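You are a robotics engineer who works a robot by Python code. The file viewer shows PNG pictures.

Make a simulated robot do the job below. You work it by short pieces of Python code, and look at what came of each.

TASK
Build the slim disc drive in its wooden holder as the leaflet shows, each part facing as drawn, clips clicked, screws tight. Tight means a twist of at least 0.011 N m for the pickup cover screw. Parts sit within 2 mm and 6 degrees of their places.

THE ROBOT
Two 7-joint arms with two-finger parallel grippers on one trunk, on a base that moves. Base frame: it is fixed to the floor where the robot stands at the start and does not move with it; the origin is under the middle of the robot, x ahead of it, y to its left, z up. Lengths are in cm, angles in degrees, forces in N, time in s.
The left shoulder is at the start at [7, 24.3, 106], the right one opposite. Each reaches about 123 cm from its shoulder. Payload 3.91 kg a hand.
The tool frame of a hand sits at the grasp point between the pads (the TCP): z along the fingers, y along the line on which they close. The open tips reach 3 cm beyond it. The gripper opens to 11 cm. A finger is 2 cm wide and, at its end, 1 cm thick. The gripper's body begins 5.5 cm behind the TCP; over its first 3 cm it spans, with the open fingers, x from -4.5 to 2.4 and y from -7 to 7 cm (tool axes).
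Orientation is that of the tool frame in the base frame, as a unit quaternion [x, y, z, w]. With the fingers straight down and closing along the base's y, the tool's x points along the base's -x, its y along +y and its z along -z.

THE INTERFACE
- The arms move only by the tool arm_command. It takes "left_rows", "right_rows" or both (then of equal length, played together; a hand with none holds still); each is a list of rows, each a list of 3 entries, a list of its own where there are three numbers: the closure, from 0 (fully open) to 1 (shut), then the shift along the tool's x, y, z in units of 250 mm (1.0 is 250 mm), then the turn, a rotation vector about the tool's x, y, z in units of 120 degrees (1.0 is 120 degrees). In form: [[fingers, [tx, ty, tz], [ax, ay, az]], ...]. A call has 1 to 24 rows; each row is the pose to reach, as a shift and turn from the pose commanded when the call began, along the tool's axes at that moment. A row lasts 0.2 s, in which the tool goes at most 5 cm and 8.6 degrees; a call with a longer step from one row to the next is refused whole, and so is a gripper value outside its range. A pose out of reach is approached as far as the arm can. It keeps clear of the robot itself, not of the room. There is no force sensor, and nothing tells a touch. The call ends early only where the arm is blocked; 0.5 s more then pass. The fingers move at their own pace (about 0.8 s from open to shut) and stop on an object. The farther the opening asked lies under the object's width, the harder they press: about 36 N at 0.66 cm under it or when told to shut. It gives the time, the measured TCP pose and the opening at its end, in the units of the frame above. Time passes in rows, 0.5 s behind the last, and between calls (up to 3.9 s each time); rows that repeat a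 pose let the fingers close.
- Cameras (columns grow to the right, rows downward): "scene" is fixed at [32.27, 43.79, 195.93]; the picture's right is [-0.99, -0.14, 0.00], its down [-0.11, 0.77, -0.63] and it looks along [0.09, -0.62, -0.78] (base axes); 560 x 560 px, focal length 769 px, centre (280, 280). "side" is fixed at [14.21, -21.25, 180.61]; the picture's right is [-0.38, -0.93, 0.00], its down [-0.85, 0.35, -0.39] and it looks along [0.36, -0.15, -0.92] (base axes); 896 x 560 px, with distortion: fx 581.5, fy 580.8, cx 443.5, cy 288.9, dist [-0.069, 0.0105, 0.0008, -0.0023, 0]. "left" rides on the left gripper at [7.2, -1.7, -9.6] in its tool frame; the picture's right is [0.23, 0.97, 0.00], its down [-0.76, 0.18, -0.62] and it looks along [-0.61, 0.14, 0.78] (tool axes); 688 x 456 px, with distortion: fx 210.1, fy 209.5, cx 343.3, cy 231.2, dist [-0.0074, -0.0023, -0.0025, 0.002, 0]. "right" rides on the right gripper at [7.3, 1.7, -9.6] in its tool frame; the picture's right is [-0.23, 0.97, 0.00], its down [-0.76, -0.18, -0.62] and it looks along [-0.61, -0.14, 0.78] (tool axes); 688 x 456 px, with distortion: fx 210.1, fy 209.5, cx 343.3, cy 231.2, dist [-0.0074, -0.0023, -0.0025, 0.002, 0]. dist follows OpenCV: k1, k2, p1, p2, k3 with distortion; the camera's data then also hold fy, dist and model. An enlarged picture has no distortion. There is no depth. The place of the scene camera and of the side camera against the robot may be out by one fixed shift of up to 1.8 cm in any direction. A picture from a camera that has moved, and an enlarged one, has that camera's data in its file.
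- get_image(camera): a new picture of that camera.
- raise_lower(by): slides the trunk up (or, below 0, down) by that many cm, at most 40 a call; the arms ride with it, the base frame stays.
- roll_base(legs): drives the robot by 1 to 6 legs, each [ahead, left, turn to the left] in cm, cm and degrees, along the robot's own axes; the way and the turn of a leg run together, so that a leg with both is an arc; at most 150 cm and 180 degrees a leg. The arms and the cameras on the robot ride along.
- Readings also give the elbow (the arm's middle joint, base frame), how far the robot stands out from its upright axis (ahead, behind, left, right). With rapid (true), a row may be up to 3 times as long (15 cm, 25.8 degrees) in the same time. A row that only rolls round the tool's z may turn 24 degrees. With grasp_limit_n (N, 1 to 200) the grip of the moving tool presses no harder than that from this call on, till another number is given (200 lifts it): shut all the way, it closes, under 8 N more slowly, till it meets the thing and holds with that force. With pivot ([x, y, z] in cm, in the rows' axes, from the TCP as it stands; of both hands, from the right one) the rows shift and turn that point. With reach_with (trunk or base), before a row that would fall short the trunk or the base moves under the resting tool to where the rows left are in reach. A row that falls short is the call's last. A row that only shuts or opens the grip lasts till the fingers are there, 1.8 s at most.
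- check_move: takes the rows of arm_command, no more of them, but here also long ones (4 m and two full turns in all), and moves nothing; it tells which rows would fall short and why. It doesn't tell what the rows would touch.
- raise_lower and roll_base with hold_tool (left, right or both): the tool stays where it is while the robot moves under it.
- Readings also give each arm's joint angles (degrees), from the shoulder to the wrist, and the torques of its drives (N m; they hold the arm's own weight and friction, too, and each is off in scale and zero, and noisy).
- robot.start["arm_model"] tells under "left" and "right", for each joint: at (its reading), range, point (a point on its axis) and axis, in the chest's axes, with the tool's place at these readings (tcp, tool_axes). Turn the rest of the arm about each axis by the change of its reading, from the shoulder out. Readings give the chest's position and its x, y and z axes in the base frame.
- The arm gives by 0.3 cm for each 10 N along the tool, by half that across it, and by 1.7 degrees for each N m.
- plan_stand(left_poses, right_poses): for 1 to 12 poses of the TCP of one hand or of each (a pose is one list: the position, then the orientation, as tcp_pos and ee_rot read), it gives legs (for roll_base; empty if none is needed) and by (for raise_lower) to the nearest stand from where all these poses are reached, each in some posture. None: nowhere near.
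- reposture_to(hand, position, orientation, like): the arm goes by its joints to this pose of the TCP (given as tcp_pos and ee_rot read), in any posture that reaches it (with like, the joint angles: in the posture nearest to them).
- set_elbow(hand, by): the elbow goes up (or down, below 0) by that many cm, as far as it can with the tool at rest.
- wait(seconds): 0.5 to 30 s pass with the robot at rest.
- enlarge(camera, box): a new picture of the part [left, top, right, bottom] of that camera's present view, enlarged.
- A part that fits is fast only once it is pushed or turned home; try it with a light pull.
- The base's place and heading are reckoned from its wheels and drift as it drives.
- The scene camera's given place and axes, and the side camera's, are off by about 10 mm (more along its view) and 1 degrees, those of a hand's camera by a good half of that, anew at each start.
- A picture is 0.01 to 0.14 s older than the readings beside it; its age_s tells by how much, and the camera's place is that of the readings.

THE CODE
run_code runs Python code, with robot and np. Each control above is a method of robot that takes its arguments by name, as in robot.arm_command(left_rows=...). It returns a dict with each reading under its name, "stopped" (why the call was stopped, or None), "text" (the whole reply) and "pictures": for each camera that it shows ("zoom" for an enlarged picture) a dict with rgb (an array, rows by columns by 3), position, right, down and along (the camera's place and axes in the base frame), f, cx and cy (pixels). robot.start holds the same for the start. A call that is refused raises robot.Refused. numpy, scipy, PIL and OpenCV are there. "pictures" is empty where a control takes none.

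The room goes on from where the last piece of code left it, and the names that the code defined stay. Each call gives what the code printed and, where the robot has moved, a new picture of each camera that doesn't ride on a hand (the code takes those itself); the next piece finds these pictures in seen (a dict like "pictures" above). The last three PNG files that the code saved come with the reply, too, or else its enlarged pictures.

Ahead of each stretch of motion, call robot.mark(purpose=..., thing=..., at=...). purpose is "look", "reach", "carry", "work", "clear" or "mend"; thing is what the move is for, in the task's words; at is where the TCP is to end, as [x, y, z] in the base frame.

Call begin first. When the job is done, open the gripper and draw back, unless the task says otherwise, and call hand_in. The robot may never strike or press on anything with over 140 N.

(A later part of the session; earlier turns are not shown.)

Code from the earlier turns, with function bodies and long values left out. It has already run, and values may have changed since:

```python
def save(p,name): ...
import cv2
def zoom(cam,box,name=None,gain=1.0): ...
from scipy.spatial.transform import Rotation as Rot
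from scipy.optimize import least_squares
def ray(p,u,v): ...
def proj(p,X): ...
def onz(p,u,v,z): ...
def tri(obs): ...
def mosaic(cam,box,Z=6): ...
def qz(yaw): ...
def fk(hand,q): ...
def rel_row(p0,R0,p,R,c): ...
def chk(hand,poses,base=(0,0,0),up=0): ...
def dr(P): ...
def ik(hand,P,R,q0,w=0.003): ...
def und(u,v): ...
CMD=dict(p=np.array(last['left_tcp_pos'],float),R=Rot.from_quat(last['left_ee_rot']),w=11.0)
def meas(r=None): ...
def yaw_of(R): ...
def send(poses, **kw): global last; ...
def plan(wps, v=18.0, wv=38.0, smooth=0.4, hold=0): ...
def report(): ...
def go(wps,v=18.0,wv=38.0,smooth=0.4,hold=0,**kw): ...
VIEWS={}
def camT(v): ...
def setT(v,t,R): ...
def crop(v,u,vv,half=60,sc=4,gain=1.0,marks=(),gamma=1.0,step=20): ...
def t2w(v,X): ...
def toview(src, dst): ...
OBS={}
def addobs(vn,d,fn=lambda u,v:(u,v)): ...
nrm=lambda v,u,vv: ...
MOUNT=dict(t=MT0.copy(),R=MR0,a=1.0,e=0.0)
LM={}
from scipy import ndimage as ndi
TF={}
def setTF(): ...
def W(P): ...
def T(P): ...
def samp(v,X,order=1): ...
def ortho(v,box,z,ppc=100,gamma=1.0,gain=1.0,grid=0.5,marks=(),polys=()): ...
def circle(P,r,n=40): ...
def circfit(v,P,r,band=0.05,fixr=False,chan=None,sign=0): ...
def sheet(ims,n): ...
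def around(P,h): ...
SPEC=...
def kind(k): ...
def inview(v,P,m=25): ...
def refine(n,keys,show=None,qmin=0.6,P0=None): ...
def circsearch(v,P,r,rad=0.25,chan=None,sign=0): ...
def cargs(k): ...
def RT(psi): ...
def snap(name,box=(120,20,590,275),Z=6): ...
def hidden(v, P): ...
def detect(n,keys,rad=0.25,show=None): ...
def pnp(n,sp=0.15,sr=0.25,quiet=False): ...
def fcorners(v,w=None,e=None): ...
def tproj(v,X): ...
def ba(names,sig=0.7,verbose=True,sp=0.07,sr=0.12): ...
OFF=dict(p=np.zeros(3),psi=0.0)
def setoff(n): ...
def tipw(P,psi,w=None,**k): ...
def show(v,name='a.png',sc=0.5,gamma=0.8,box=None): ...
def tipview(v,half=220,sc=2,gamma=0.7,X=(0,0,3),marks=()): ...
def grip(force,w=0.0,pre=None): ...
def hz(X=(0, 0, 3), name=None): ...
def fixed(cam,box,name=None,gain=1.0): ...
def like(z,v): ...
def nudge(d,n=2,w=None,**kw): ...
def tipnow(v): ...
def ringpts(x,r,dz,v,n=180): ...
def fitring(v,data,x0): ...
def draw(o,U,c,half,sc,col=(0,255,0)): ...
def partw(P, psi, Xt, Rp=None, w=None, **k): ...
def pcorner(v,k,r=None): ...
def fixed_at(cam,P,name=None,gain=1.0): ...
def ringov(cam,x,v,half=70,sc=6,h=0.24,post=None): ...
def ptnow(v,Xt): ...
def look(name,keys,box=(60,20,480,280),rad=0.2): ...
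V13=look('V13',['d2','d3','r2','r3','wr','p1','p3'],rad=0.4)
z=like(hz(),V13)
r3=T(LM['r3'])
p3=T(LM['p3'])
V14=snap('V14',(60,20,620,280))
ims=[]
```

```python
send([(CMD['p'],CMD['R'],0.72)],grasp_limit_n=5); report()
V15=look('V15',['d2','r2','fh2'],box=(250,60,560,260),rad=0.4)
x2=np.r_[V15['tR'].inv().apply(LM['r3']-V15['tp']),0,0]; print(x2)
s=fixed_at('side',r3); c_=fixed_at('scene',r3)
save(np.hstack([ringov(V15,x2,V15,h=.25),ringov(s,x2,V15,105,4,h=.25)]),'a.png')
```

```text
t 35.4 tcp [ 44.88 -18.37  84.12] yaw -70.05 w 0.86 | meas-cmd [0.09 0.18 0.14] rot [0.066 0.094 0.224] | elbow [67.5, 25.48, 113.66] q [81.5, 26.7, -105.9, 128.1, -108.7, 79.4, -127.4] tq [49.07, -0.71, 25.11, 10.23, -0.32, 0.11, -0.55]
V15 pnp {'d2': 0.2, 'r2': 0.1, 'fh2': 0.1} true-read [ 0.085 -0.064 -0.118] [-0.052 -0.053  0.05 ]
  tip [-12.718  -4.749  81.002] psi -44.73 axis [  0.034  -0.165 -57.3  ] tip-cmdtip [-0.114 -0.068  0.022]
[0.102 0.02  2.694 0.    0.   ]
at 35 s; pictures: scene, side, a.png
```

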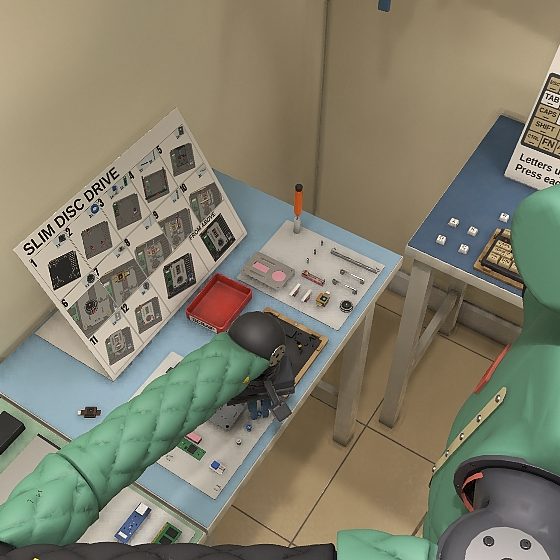

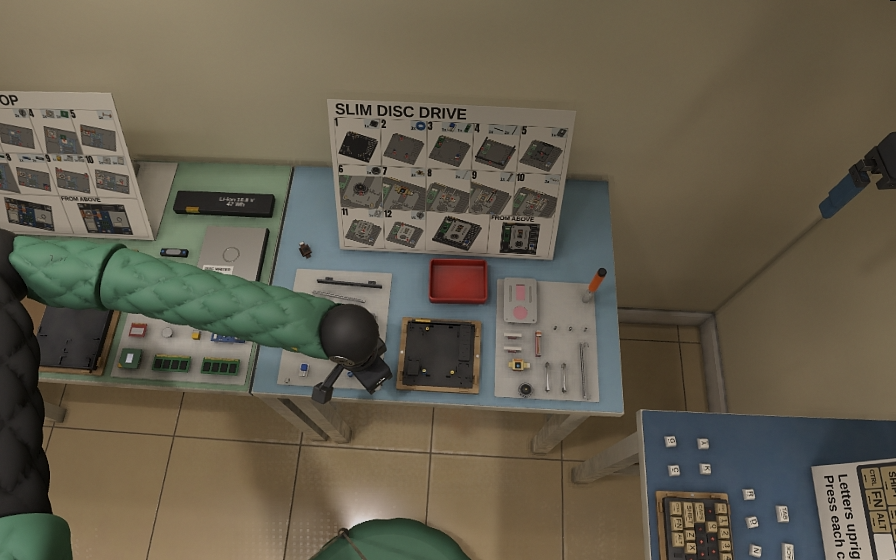

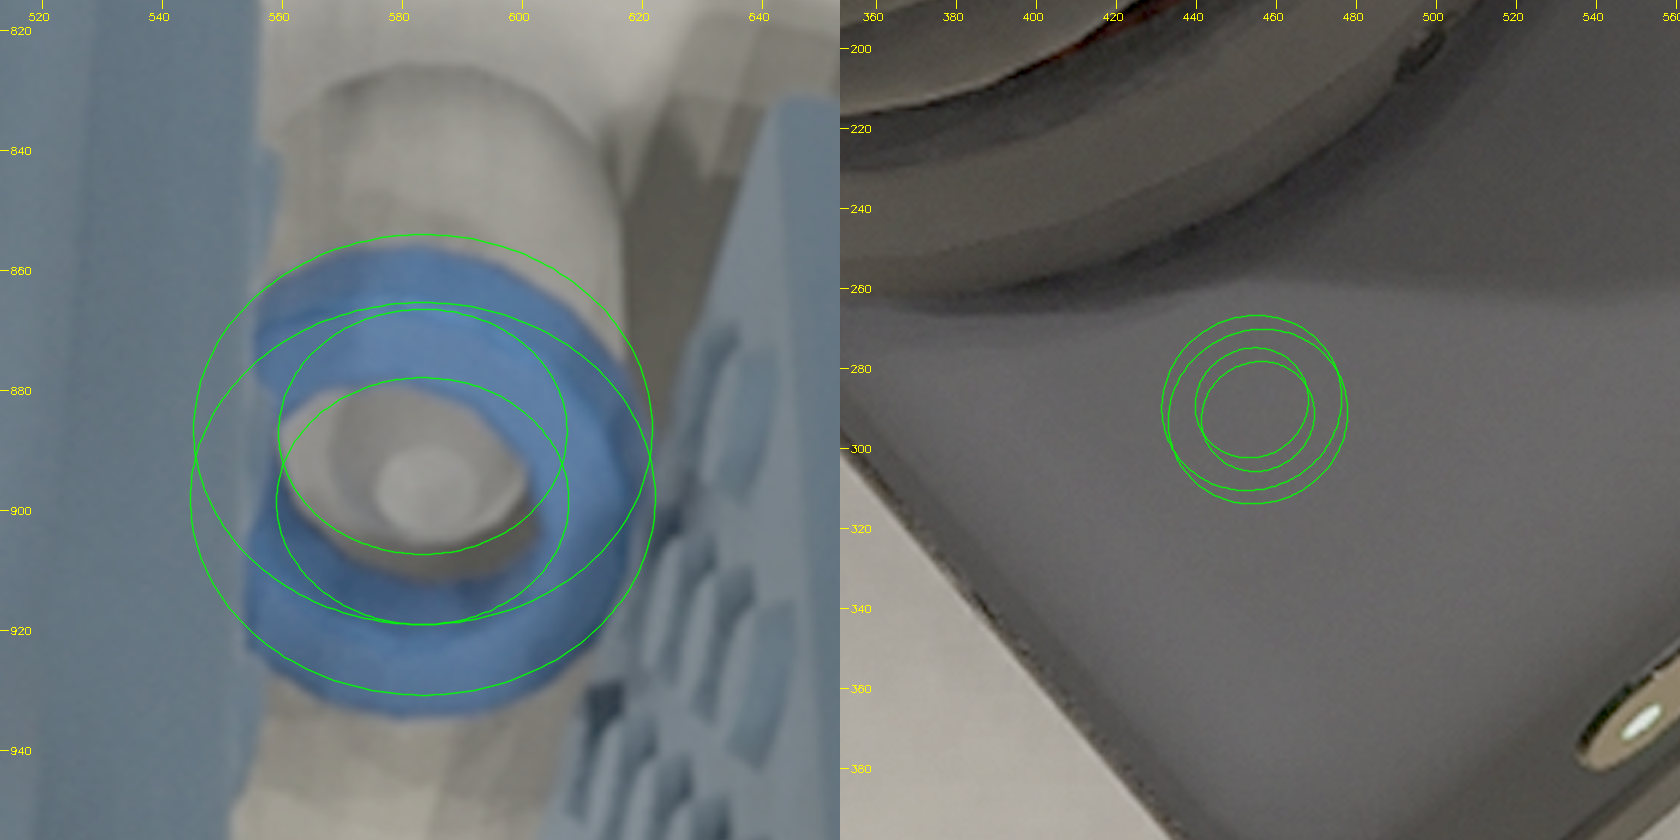

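```python
def edgefit(v,x0,curves,prior,band=4.0,iters=4,mask=None,show=False):
    # curves(x) -> list of Nx3 world polylines; edges are sought along their normals in the picture
    g=ndi.gaussian_filter(v['rgb'].astype(np.float32),(0.8,0.8,0)) if v['rgb'].size<3e6 else None
    x=np.array(x0,float)
    for it in range(iters):
        tg=[]
        for ci,C in enumerate(curves(x)):
            U=proj(v,C); t=np.gradient(U,axis=0); t/=np.linalg.norm(t,axis=1)[:,None]+1e-9; nn=np.c_[t[:,1],-t[:,0]]
            b=max(1.5,band*(0.7**it)); ss=np.arange(-b-2,b+2.01,0.25)
            Q=(U[:,None,:]+nn[:,None,:]*ss[None,:,None]).astype(np.float32)
            I=cv2.remap(v['rgb'],Q[...,0],Q[...,1],cv2.INTER_CUBIC).astype(float)
            G=np.linalg.norm(ndi.gaussian_filter1d(I,3,axis=1,order=1,mode='nearest'),axis=2)[:,8:-8]
            j=G.argmax(1); w=np.clip(G.max(1)/max(1e-6,np.percentile(G.max(1),60)),0,1)*(j>0)*(j<G.shape[1]-1)
            if mask is not None: w=w*mask(ci,C)
            tg.append((U+nn*ss[8:-8][j][:,None],nn,w))
        def f(x):
            return np.r_[np.concatenate([w*((proj(v,C)-E)*nn).sum(1) for C,(E,nn,w) in zip(curves(x),tg)]),prior(x)]
        s=least_squares(f,x,loss='cauchy',f_scale=0.7,x_scale='jac'); x=s.x
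    return x
def ringfit(v,x0,zsig=0.01):
    x0=np.array(x0,float)
    def arc(x,r,dz,a0,a1,n):
        R=Rot.from_rotvec([x[3],x[4],0]); a=np.radians(np.linspace(a0,a1,n))
        return v['tp']+v['tR'].apply(x[:3]+R.apply(np.c_[r*np.cos(a),r*np.sin(a),0*a+dz]))
    cur=lambda x:[arc(x,.455,0,75,215,40),arc(x,.455,0,-35,50,20),arc(x,.283,0,-55,235,50),arc(x,.455,.25,-35,50,20),arc(x,.283,.25,125,230,20)]
    x=edgefit(v,x0,cur,lambda x:[(x[2]-x0[2])/zsig,x[1]/0.05],band=5)
    print('ring',x[:3],'tilt',np.degrees(x[3:])); return x
x2=ringfit(V15,x2+[0,-0.03,-0.05,-0.08,0.0])
save(ringov(V15,x2,V15,h=.25),'a.png')
```

```text
ring [ 0.095 -0.027  2.644] tilt [-12.931  -1.374]
at 35 s; pictures: a.png
```

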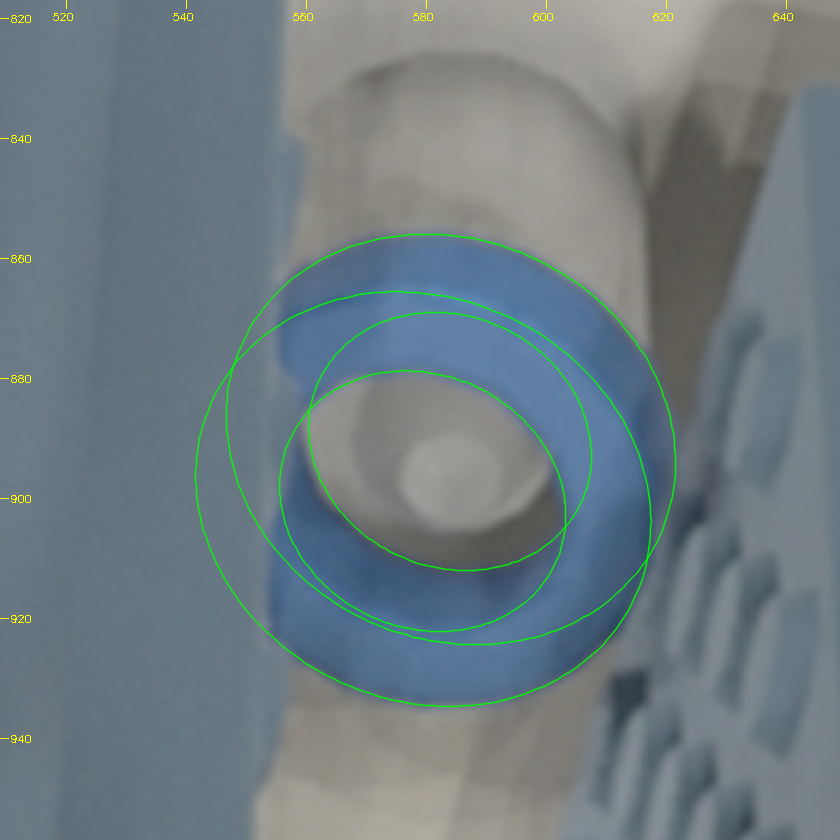

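```python
def alongray(x,z):
    x=np.array(x,float); x[:3]=MOUNT['t']+(x[:3]-MOUNT['t'])*(z-MOUNT['t'][2])/(x[2]-MOUNT['t'][2]); return x
x2=alongray(x2,2.62); Rr=Rot.from_rotvec([x2[3],x2[4],0]); Xb=x2[:3]+Rr.apply([0,0,0.25])
OFF['p']=np.array([-0.13,-0.06,0.06])
robot.mark(purpose='carry',thing='second rubber damper onto the front right post',at=list(W([p3[0],p3[1],84.6])))
go([dict(p=CMD['p']+[0,0,1.4],v=5),partw([-10,-4.5,84.0],-45,Xb,None,v=14),partw([p3[0]-0.5,p3[1],83.7],-45,Xb,Rr,v=14),partw([p3[0],p3[1],82.9],-45,Xb,Rr,v=5),partw([p3[0],p3[1],p3[2]+0.3],-45,Xb,Rr,v=2.5)],hold=1)
```

```text
t 38.1 tcp [ 40.   -32.62  85.2 ] yaw -70.00 w 0.86 | meas-cmd [0.049 0.15  0.303] rot [-0.036  0.095  0.111] | elbow [66.5, 13.37, 109.36] q [76.9, 14.0, -98.6, 115.4, -97.6, 75.5, -130.3] tq [53.16, -2.15, 27.69, 9.97, -0.21, 0.05, -0.33]
at 38 s; pictures: scene, side
```

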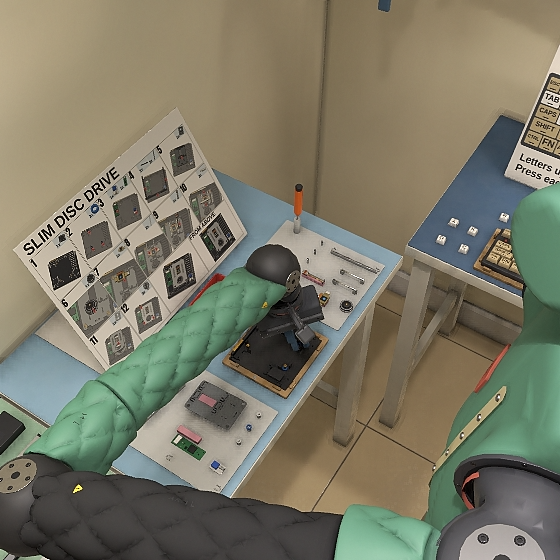

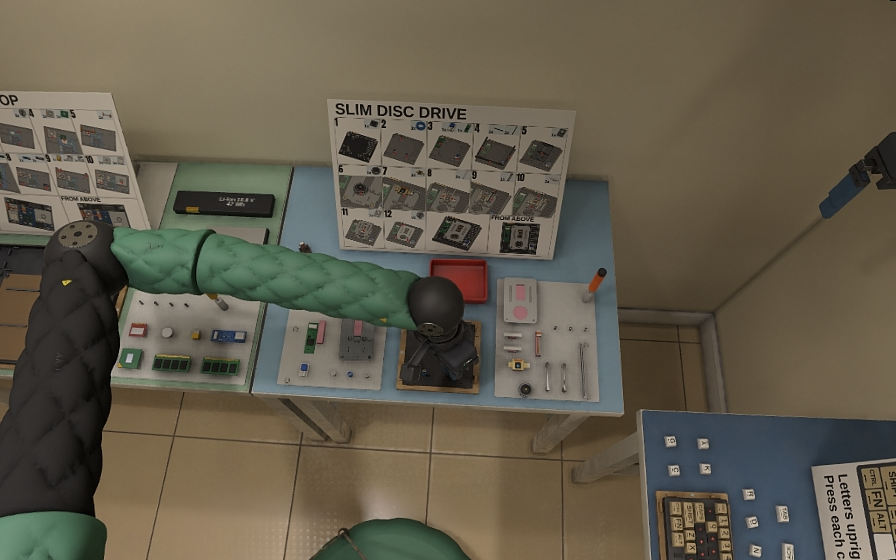

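```python
V16=snap('V16',(60,20,620,290)); ims=[]
detect('V16',['wl','wr','p1','p2','p3','d2','r2','ch2','ch3'],0.4,ims); pnp('V16')
x2=ringfit(V16,x2); Rr=Rot.from_rotvec([x2[3],x2[4],0]); Xb=x2[:3]+Rr.apply([0,0,0.25])
print('ring-post',ptnow(V16,Xb)-p3)
save(sheet(ims,8),'b.png'); show(V16,'c.png'); save(ringov(V16,x2,V16,post=p3,h=.25),'a.png')
```

```text
V16 pnp {'wl': 0.4, 'p1': 0.4, 'p2': 0.1, 'p3': 35.4} true-read [ 0.066 -0.105 -0.079] [-0.419  0.25  -0.104]
  tip [ 2.646 -3.661 82.202] psi -44.72 axis [  7.931 -10.504 -55.768] tip-cmdtip [-0.099 -0.15   0.227]
ring [ 0.109 -0.031  2.618] tilt [-12.155  -0.201]
ring-post [ 0.031 -0.094  0.47 ]
at 38 s; pictures: b.png, c.png, a.png
```

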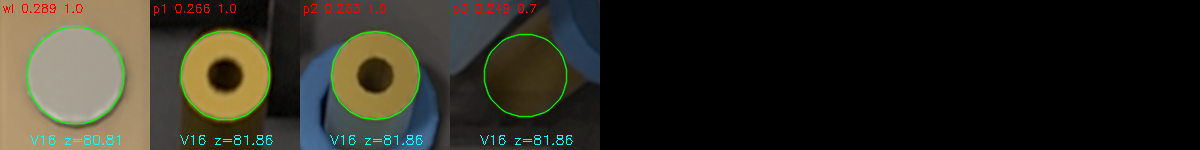

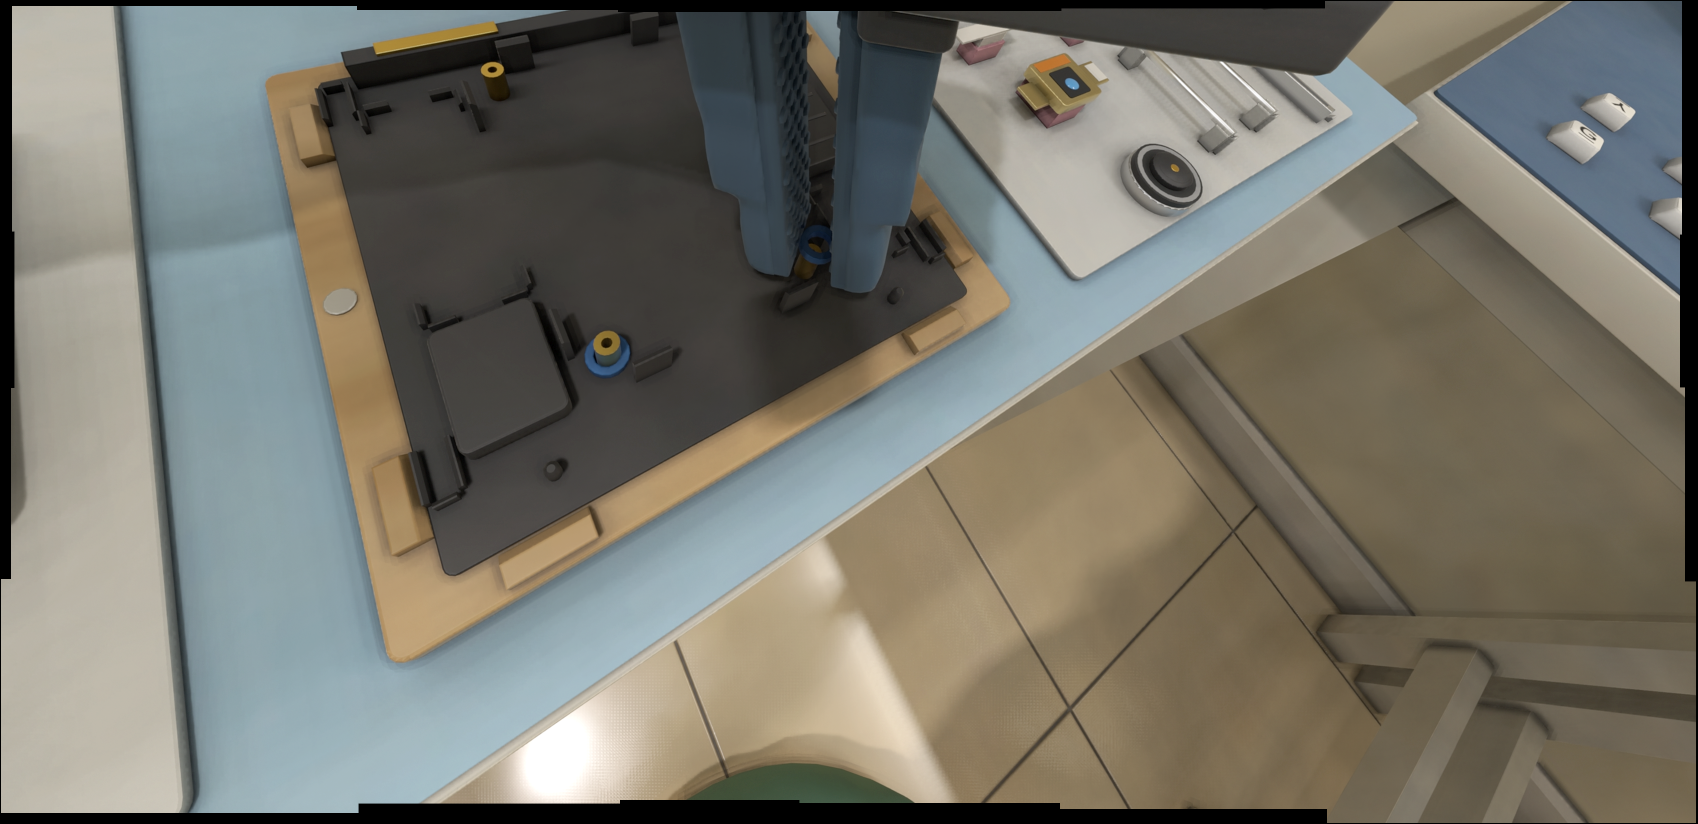

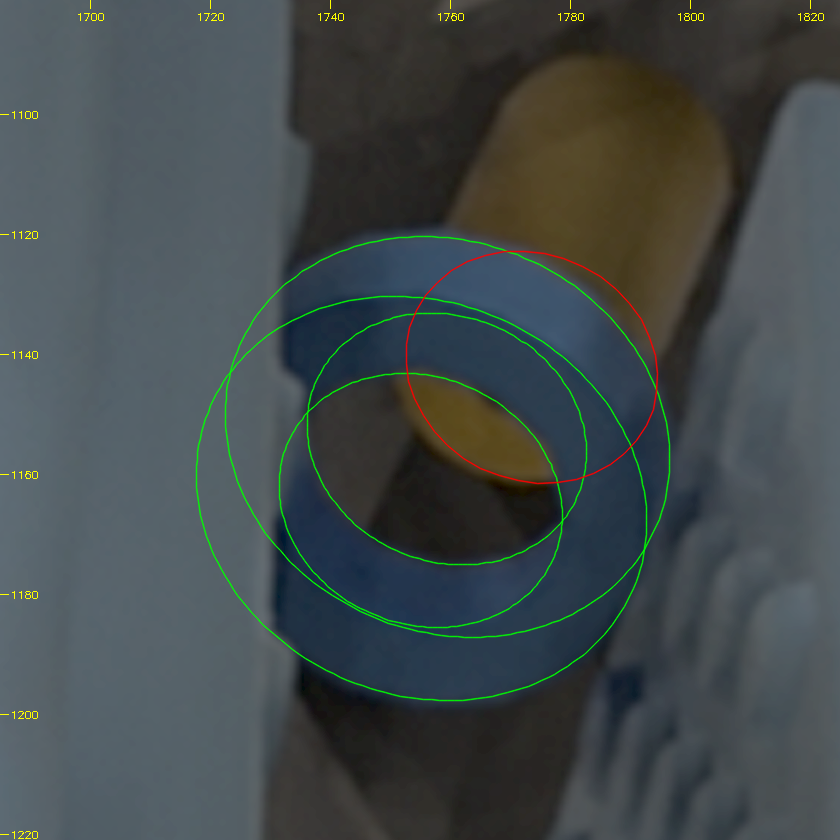

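```python
SPEC['sp']=(0.14,0.04)
def kind(k): return k if k in('cc','sp') else ('w' if k in('wl','wr') else k.rstrip('0123456789'))
def cargs(k): return dict(chan=(1,1,0) if kind(k) in('p','sp') else None,sign=-1 if kind(k) in ('p','d','w','sp') else 0)
def refine(n,keys,show=None,qmin=0.6,P0=None):
    v=VIEWS[n]
    for k in keys:
        P=T(LM[k]); r,b=SPEC[kind(k)]
        if (n,k) in OBS: P=T(onz(v,*OBS[(n,k)],LM[k][2]))
        if not inview(v,P): continue
        P,r2,q=circfit(v,P,r,b,**cargs(k))
        ok=q>=qmin and abs(r2-r)<0.03
        if ok: OBS[(n,k)]=proj(v,W(P))
        else: OBS.pop((n,k),None)
        if show is not None:
            o=ortho(v,around(P,max(.45,r*1.3)),P[2],150/2/max(.45,r*1.3),gamma=.7,grid=0,polys=[circle(P,r2)] if ok else []); cv2.putText(o,'%s %.3f %.1f'%(k,r2,q),(2,12),0,0.4,(255,0,0),1); show.append(o)
def pnp(n,sp=0.15,sr=0.15,quiet=False):
    v=VIEWS[n]; ks=[k for (m,k) in OBS if m==n and k in LM]
    def cam(d):
        R=Rot.from_rotvec(np.radians(d[3:]))*v['R']; p=v['tcp']+d[:3]; return p+R.apply(MOUNT['t']),R*MOUNT['R'],p,R
    while True:
        X=np.array([LM[k] for k in ks]); U=np.array([OBS[(n,k)] for k in ks])
        def f(d):
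            t,R,_,_=cam(d); Y=R.inv().apply(X-t)
            return np.r_[(Y[:,:2]/Y[:,2:]*v['f']+[v['cx'],v['cy']]-U).ravel()/0.5,d[:3]/sp,d[3:]/sr]
        s=least_squares(f,np.zeros(6),loss='soft_l1',f_scale=2)
        rs=f(s.x)[:-6].reshape(-1,2)*0.5; e=np.linalg.norm(rs,axis=1)
        if e.max()>4 and len(ks)>2: k=ks.pop(e.argmax()); print('  drop',k,round(e.max(),1)); OBS.pop((n,k))
        else: break
    t,R,p,Rt=cam(s.x); setT(v,t,R); v['tp'],v['tR']=p,Rt
    if not quiet:
        print(n,'pnp',{k:round(float(e_),1) for k,e_ in zip(ks,e)},'true-read',TF['R'].inv().apply(s.x[:3]),TF['R'].inv().apply(s.x[3:]))
        tip=T(p+Rt.apply([0,0,3])); ct=T(v['cmd'][0]+v['cmd'][1].apply([0,0,3])) if 'cmd' in v else tip
        print('  tip',tip,'psi %.2f'%(yaw_of(Rt)-TF['yaw']),'axis',TF['R'].inv().apply(Rt.apply([0,0,1]))*57.3,'tip-cmdtip',tip-ct)
ims=[]
refine('S0',['sp'],ims); refine('C0',['sp'],ims); LM['sp']=tri([(VIEWS[n],*OBS[(n,'sp')]) for n in('S0','C0')])[0]; print(T(LM['sp']))
detect('V16',['sp'],0.3,ims); pnp('V16')
print('ring-post',ptnow(V16,Xb)-p3)
save(sheet(ims,8),'b.png'); save(ringov(V16,x2,V16,post=p3,h=.25),'a.png')
```

```text
[15.704 -5.804 81.336]
  drop p3 33.8
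V16 pnp {'wl': 0.9, 'p1': 1.2, 'p2': 0.3, 'sp': 0.5} true-read [ 0.065 -0.093 -0.108] [-0.23   0.191 -0.006]
  tip [ 2.648 -3.638 82.171] psi -44.67 axis [  8.007 -10.307 -55.794] tip-cmdtip [-0.097 -0.127  0.197]
ring-post [ 0.033 -0.072  0.439]
at 38 s; pictures: b.png, a.png
```

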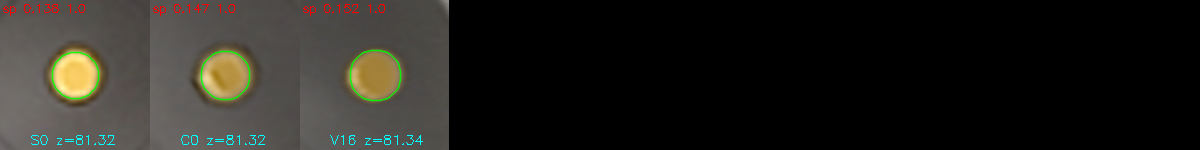

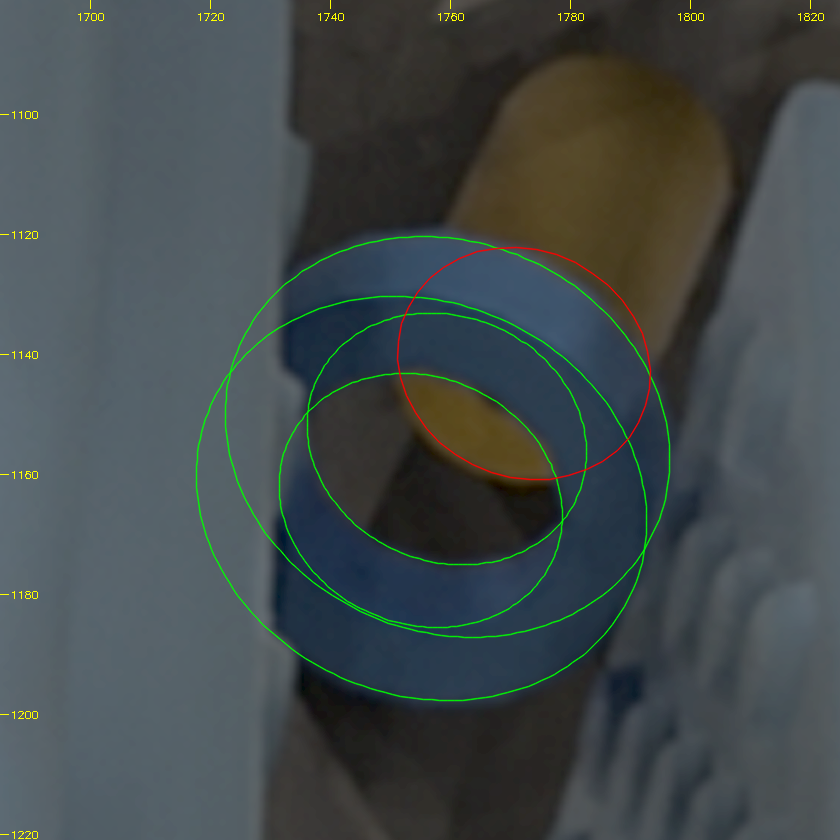

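```python
nudge([-0.03,0.06,-0.47],5)
V17=look('V17',['wl','p1','p2','sp'],box=(170,20,620,270),rad=0.4)
x2=ringfit(V17,x2); Rr=Rot.from_rotvec([x2[3],x2[4],0]); Xb=x2[:3]+Rr.apply([0,0,0.25])
print('ring-post',ptnow(V17,Xb)-p3)
save(ringov(V17,x2,V17,post=p3,h=.25),'a.png')
```

```text
t 39.5 tcp [ 39.98 -32.66  84.65] yaw -70.12 w 0.86 | meas-cmd [-0.038  0.108  0.223] rot [-0.203  0.058  0.037] | elbow [66.41, 13.32, 109.29] q [76.6, 14.0, -99.0, 115.2, -98.1, 75.3, -130.4] tq [52.69, -2.25, 28.66, 9.67, -0.36, 0.11, -0.38]
V17 pnp {'wl': 0.5, 'p2': 0.6, 'sp': 0.2} true-read [-0.004 -0.081 -0.118] [-0.133  0.245  0.065]
  tip [ 2.628 -3.617 81.61 ] psi -44.72 axis [  8.085 -10.11  -55.819] tip-cmdtip [-0.087 -0.166  0.105]
ring [ 0.109 -0.028  2.617] tilt [-13.409  -0.427]
ring-post [ 0.008 -0.044 -0.122]
at 40 s; pictures: scene, side, a.png
```

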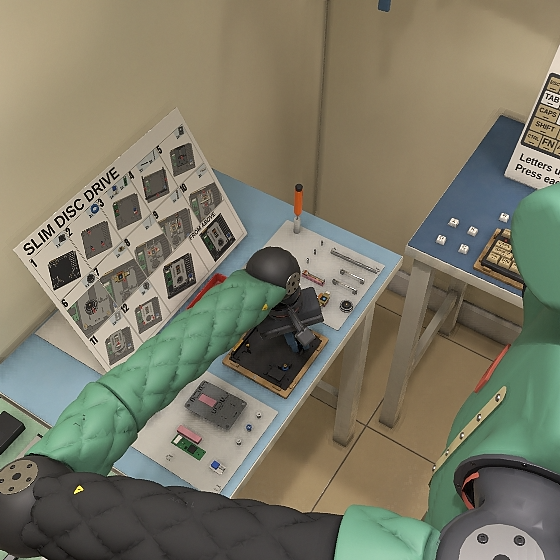

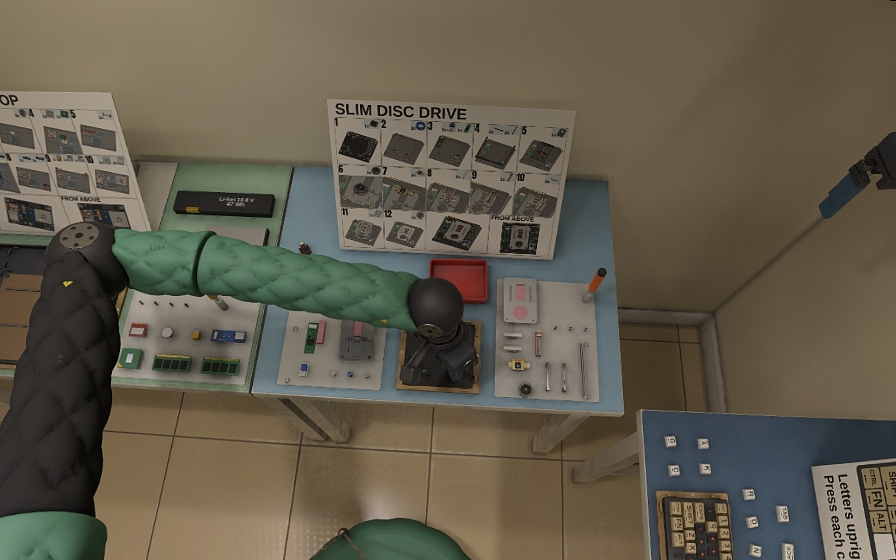

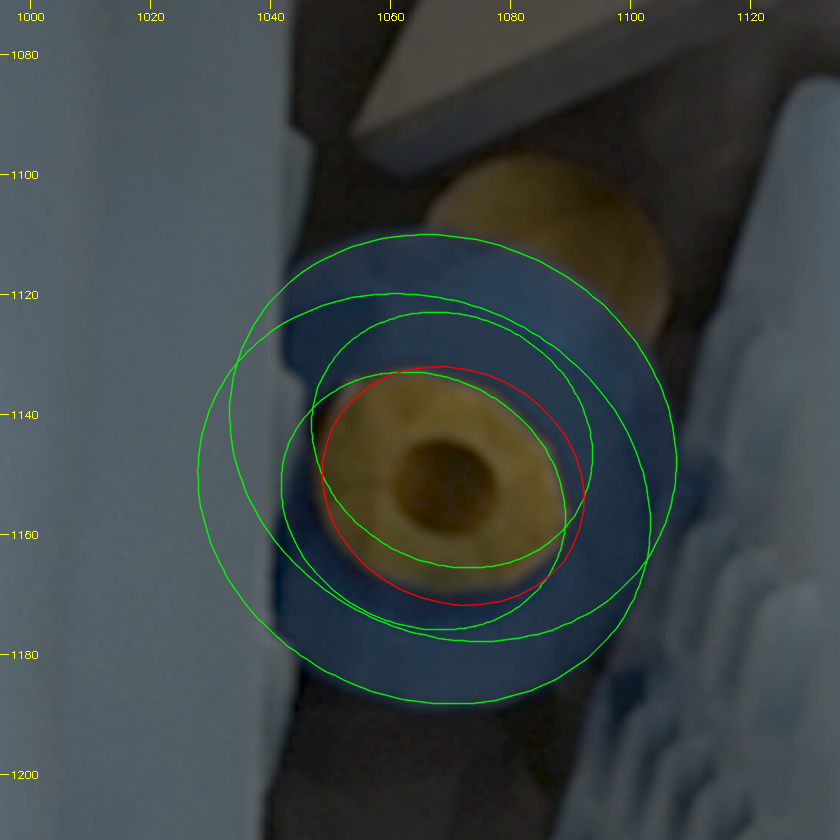

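```python
p=CMD['p']+[0,0,-0.12]
send([(p,CMD['R'],CMD['w'])]*2+[(p,CMD['R'],1.25)]*2); report()
z=like(hz(),V17); save(crop(z,*tproj(z,(0,0,3)),130,3,gamma=.55),'a.png')
```

```text
t 40.9 tcp [ 39.99 -32.66  84.37] yaw -70.01 w 1.25 | meas-cmd [-0.028  0.108  0.063] rot [-0.129  0.161  0.12 ] | elbow [66.79, 13.4, 109.48] q [76.5, 14.0, -99.0, 115.1, -98.1, 75.3, -130.5] tq [52.28, -1.9, 27.78, 10.16, -0.3, 0.01, -0.32]
at 41 s; pictures: scene, side, a.png
```

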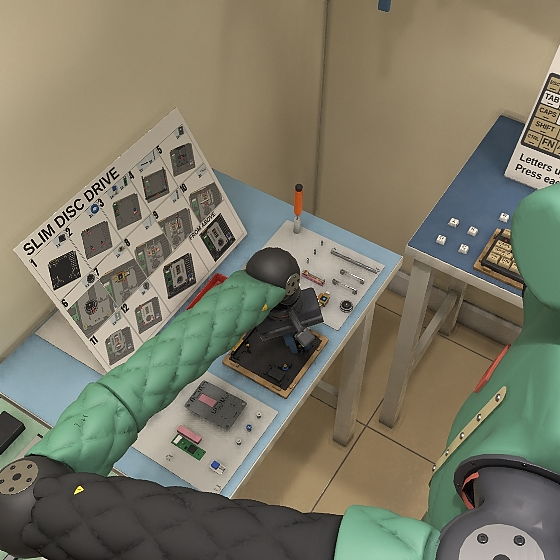

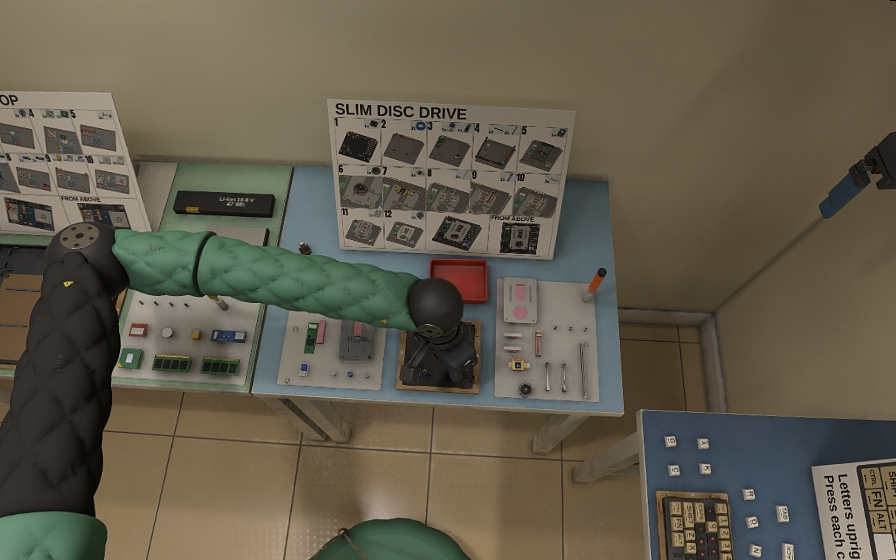

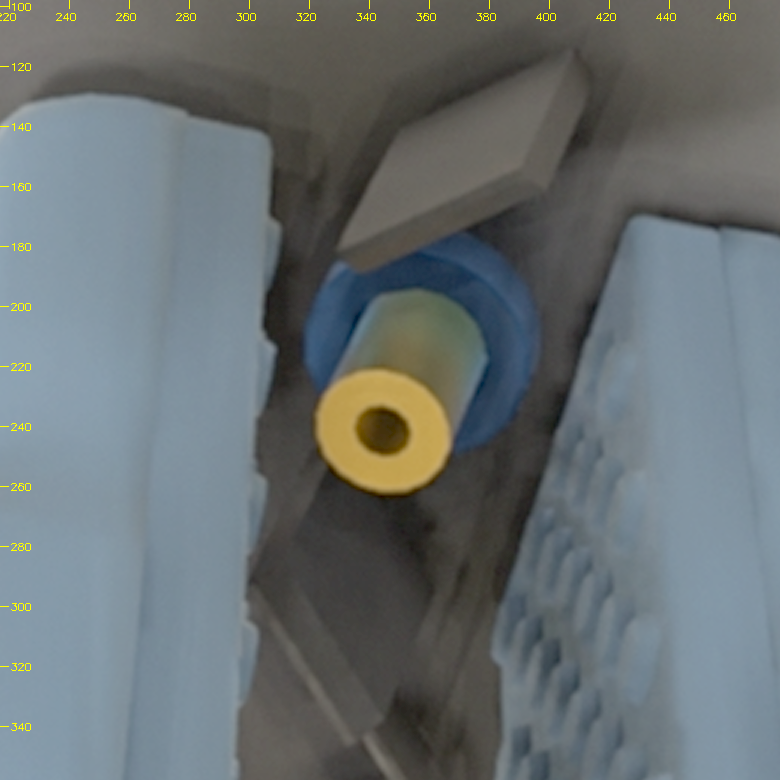

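```python
r2=T(LM['r2']); p1=T(LM['p1'])
Rr=Rot.from_euler('x',13,degrees=True); Xc=np.array([0,0,2.84])
OFF['p']=np.array([-0.10,-0.06,0.07])
robot.mark(purpose='reach',thing='third rubber damper',at=list(W([r2[0],r2[1],84.0])))
go([dict(p=CMD['p']+[0,0,1.9],v=6),partw([-14.5,-4.7,83.9],-45,Xc,Rr,1.5),partw([r2[0],r2[1],82.6],-45,Xc,Rr,1.5,v=6),partw([r2[0],r2[1],81.185],-45,Xc,Rr,1.5,v=3)],hold=2)
```

```text
t 44.3 tcp [ 45.42 -15.78  83.97] yaw -70.17 w 1.43 | meas-cmd [-0.032  0.152  0.088] rot [ 0.159 -0.243  0.118] | elbow [68.07, 23.09, 116.61] q [85.5, 24.4, -111.6, 131.5, -116.4, 86.8, -120.1] tq [50.02, -0.87, 22.97, 9.45, -0.44, 0.33, -0.35]
at 44 s; pictures: scene, side
```

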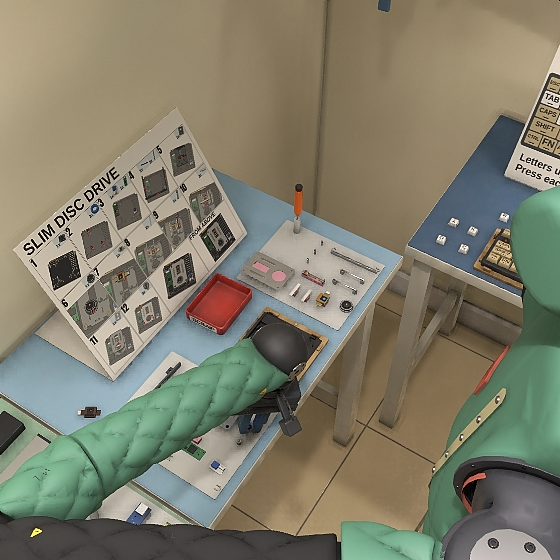

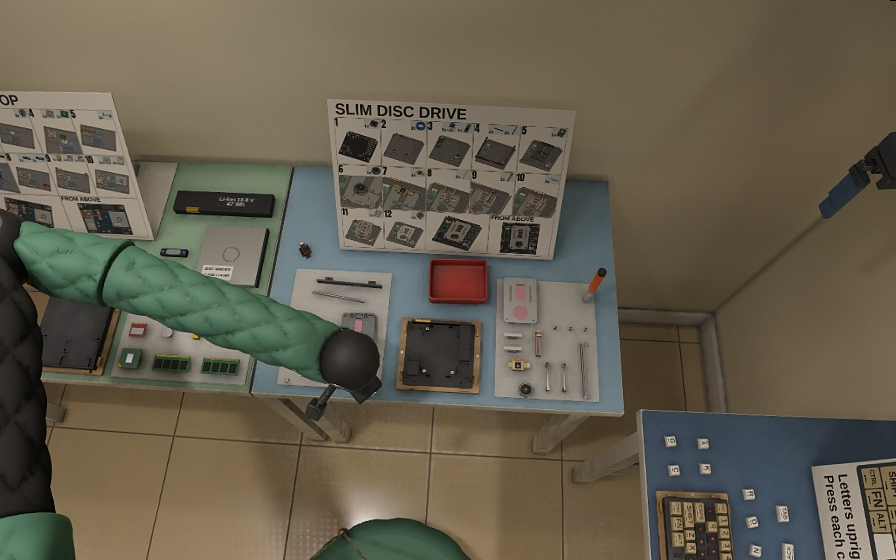

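```python
SPEC['d']=(0.10,0.035)
V18=snap('V18',(60,20,620,280)); ims=[]
detect('V18',['d1','d2','d3','r2','wl','fh1','fh2','fh3'],0.4,ims); pnp('V18')
print('ring centre in tool',V18['tR'].inv().apply(LM['r2']-[0,0,0.125]-V18['tp']))
save(sheet(ims,8),'b.png'); show(V18)
```

```text
drop d1 10.2
V18 pnp {'d2': 0.3, 'r2': 0.3, 'fh1': 0.1} true-read [-0.026 -0.005 -0.095] [-0.039 -0.008  0.034]
  tip [-15.894  -4.817  80.955] psi -44.87 axis [ -9.372   9.2   -55.775] tip-cmdtip [-0.163 -0.094 -0.004]
ring centre in tool [-0.068 -0.002  2.763]
at 44 s; pictures: b.png, a.png
```

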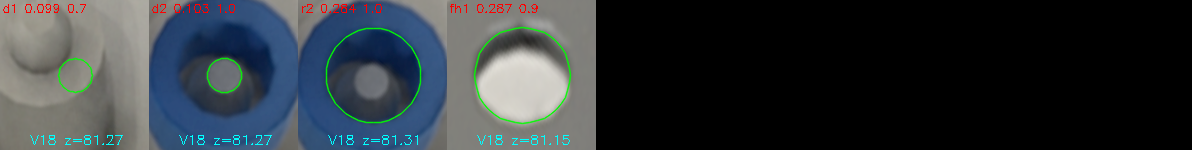

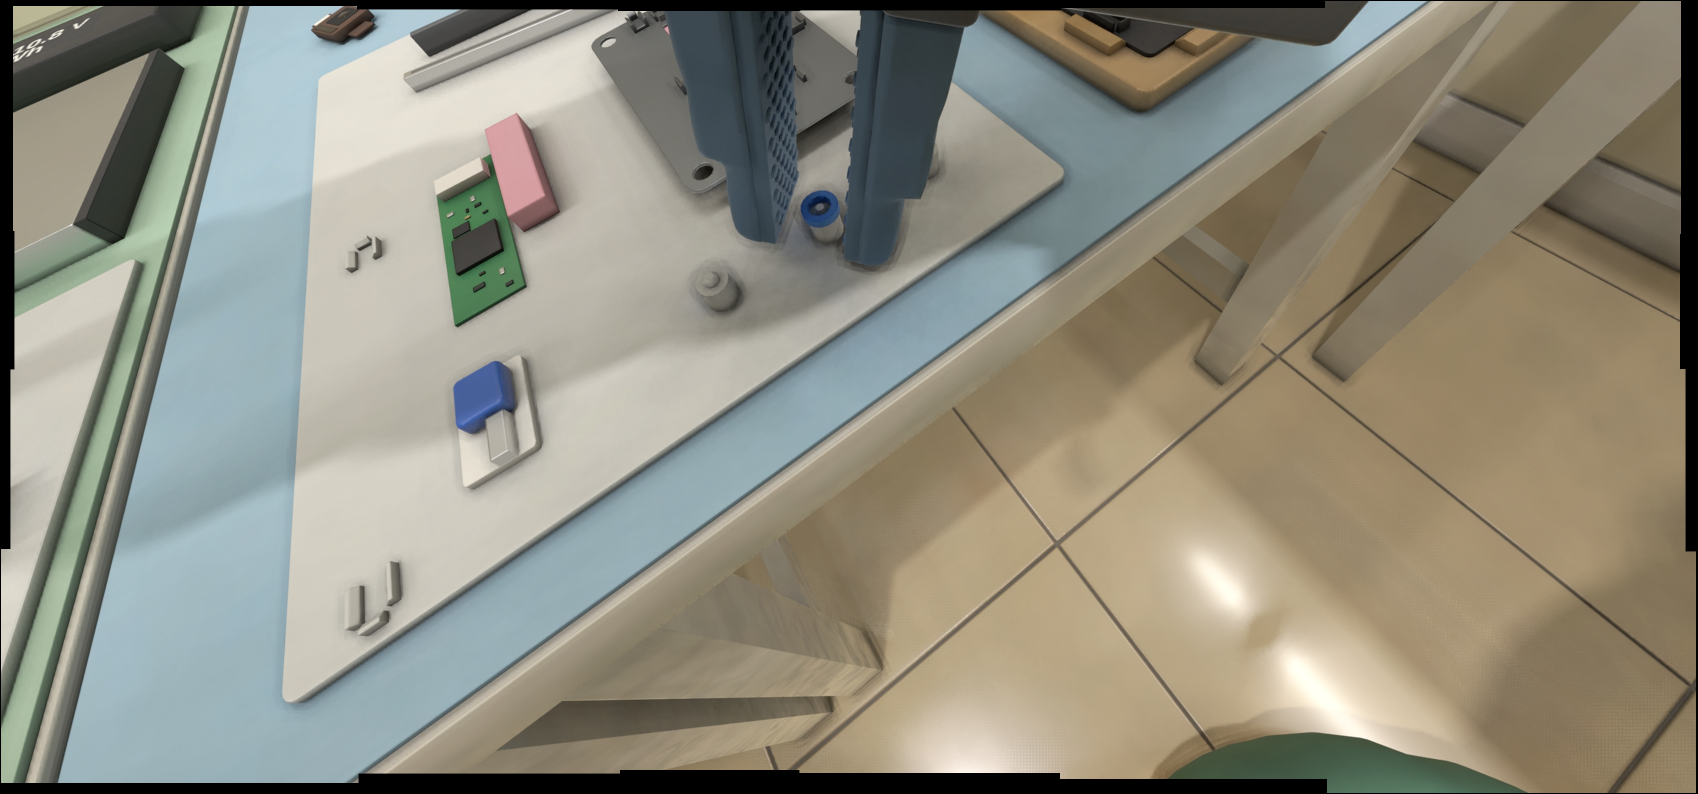

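```python
p=CMD['p']+[0,0,0.03]
send([(p,CMD['R'],CMD['w']),(p,CMD['R'],0.72)],grasp_limit_n=5); report()
V19=look('V19',['d2','fh1','fh2'],box=(250,60,480,260),rad=0.3)
x3=np.r_[V19['tR'].inv().apply(LM['r2']-V19['tp']),np.radians(13),0]; print(x3)
x3=ringfit(V19,x3)
save(ringov(V19,x3,V19,h=.25),'a.png')
```

```text
t 45.5 tcp [ 45.47 -15.73  84.16] yaw -70.27 w 0.7 | meas-cmd [0.018 0.202 0.248] rot [0.111 0.085 0.031] | elbow [68.52, 23.16, 116.8] q [85.6, 24.5, -111.4, 131.6, -116.1, 86.7, -120.3] tq [46.85, -1.16, 20.69, 9.13, -0.39, 1.09, -0.31]
V19 pnp {'fh2': 0.0} true-read [ 0.076 -0.049 -0.045] [-0.005 -0.006 -0.003]
  tip [-15.848  -4.848  81.191] psi -45.00 axis [ -9.176   8.984 -55.842] tip-cmdtip [-0.117 -0.125  0.202]
[-0.058  0.025  2.883  0.227  0.   ]
ring [-0.025  0.121  2.884] tilt [17.814  1.037]
at 46 s; pictures: scene, side, a.png
```

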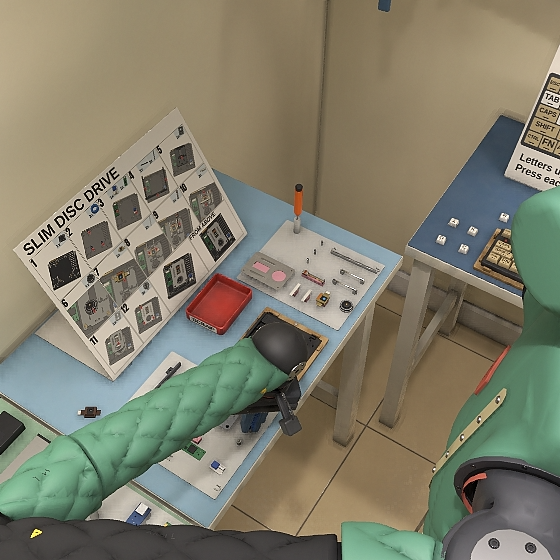

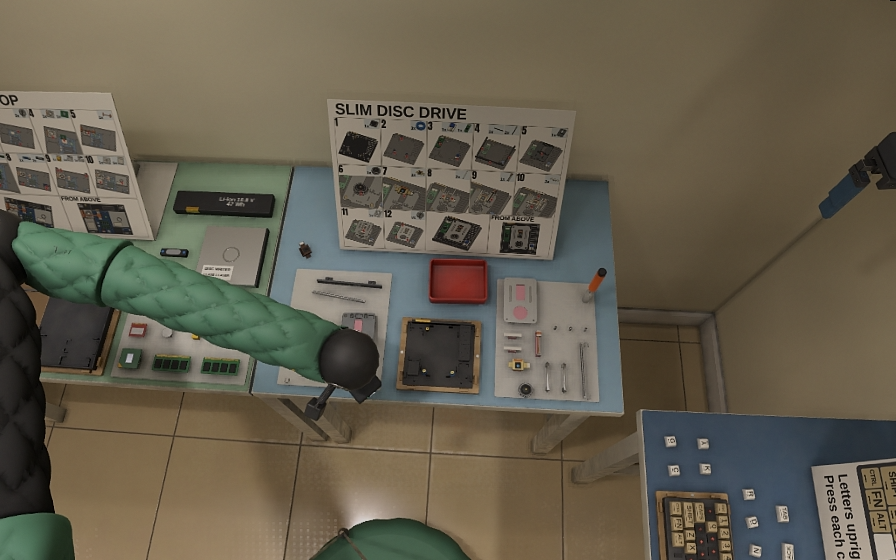

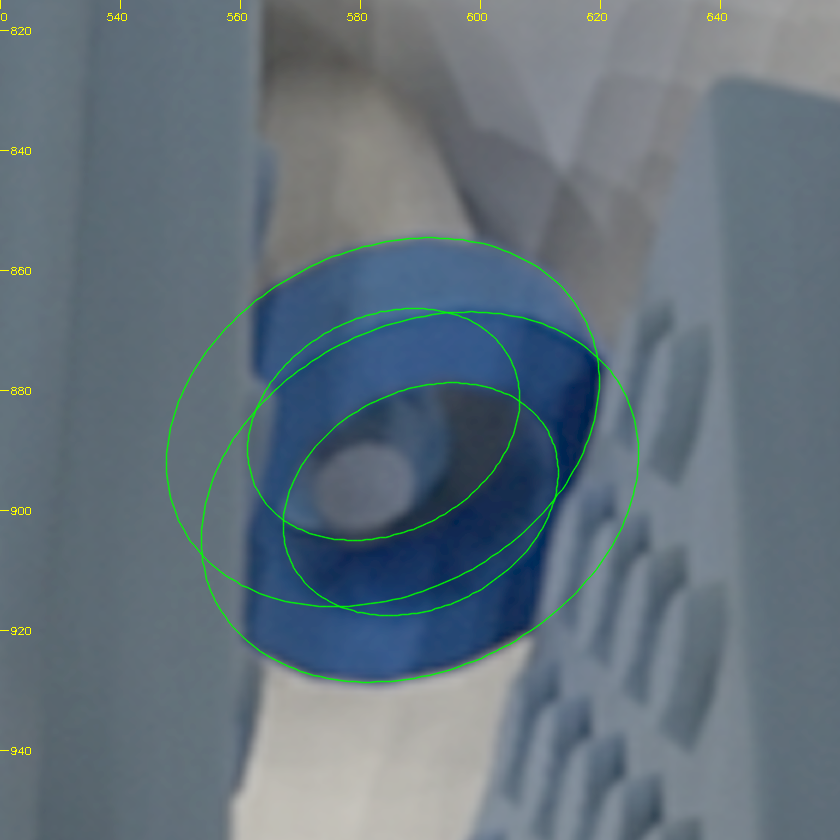

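```python
def force(n,keys,rad=0.3,show=None):
    v=VIEWS[n]
    for k in keys:
        OBS[(n,k)]=proj(v,W(circsearch(v,T(LM[k]),SPEC[kind(k)][0],rad,**cargs(k))))
    refine(n,keys,show)
ims=[]
force('V18',['fh2'],0.2,ims); pnp('V18'); print(V18['tR'].inv().apply(LM['r2']-[0,0,0.125]-V18['tp']))
V19=snap('V19',(250,60,560,260)); force('V19',['fh2','fh1'],0.3,ims); force('V19',['d2'],0.15,ims); pnp('V19')
print(V19['tR'].inv().apply(LM['r2']-[0,0,0.125]-V19['tp']))
save(sheet(ims,8),'b.png')
s=fixed_at('scene',r2,'a.png',1.3)
```

```text
V18 pnp {'d2': 0.5, 'r2': 0.1, 'fh1': 0.2, 'fh2': 0.6} true-read [-0.028 -0.005 -0.099] [-0.027 -0.051  0.046]
  tip [-15.894  -4.817  80.951] psi -44.85 axis [ -9.332   9.209 -55.78 ] tip-cmdtip [-0.163 -0.094 -0.008]
[-0.068 -0.002  2.759]
  drop fh2 7.3
V19 pnp {'fh1': 0.4, 'd2': 0.3} true-read [ 0.02  -0.262  0.225] [ 0.278  0.075 -1.374]
  tip [-15.897  -5.036  81.464] psi -46.34 axis [ -9.034   9.478 -55.784] tip-cmdtip [-0.166 -0.313  0.475]
[-0.223  0.035  3.295]
at 46 s; pictures: b.png, a.png
```

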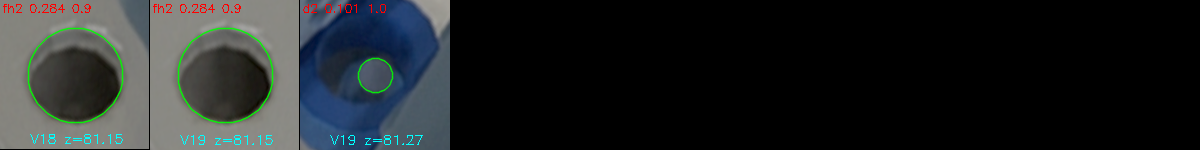

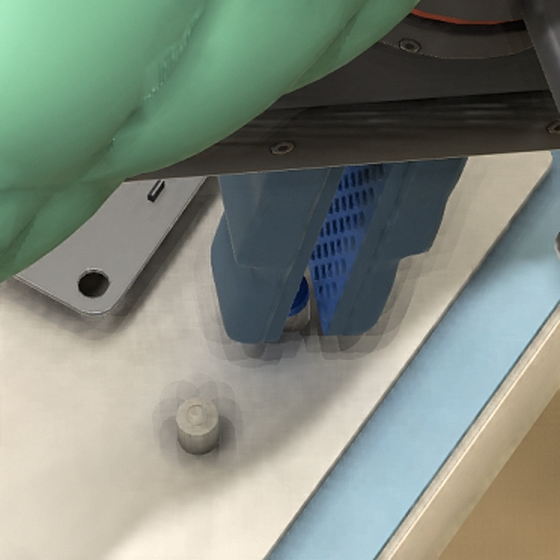

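```python
robot.mark(purpose='mend',thing='third rubber damper, missed grip',at=list(W([r2[0],r2[1],83.9])))
send([(CMD['p'],CMD['R'],1.4)]); 
Rr=Rot.from_euler('x',5,degrees=True); Xc=np.array([0,0,2.74]); OFF['p']=np.array([-0.14,-0.09,0.06])
go([partw([r2[0],r2[1],81.185],-45,Xc,Rr,1.4,wv=20)],hold=2)
V20=snap('V20',(200,60,620,280)); ims=[]
force('V20',['d2','r2','fh1','fh2'],0.4,ims); pnp('V20')
print('ring centre in tool',V20['tR'].inv().apply(LM['r2']-[0,0,0.125]-V20['tp']))
save(sheet(ims,8),'b.png'); save(tipview(V20,130,3),'a.png')
```

```text
t 47.5 tcp [ 45.81 -15.63  84.04] yaw -70.27 w 1.4 | meas-cmd [-0.028  0.216  0.185] rot [-0.028 -0.105 -0.004] | elbow [68.29, 26.21, 115.77] q [84.3, 28.0, -109.2, 130.6, -112.0, 80.9, -125.5] tq [49.04, 0.13, 23.34, 9.93, -0.51, 0.41, -0.43]
  drop r2 4.7
V20 pnp {'d2': 0.4, 'fh1': 0.2, 'fh2': 0.7} true-read [ 0.033  0.049 -0.084] [ 0.005 -0.055  0.049]
  tip [-15.83   -4.766  80.968] psi -44.95 axis [ -3.499   3.64  -57.077] tip-cmdtip [-0.148 -0.063  0.102]
ring centre in tool [ 0.013 -0.028  2.78 ]
at 48 s; pictures: scene, side, b.png, a.png
```

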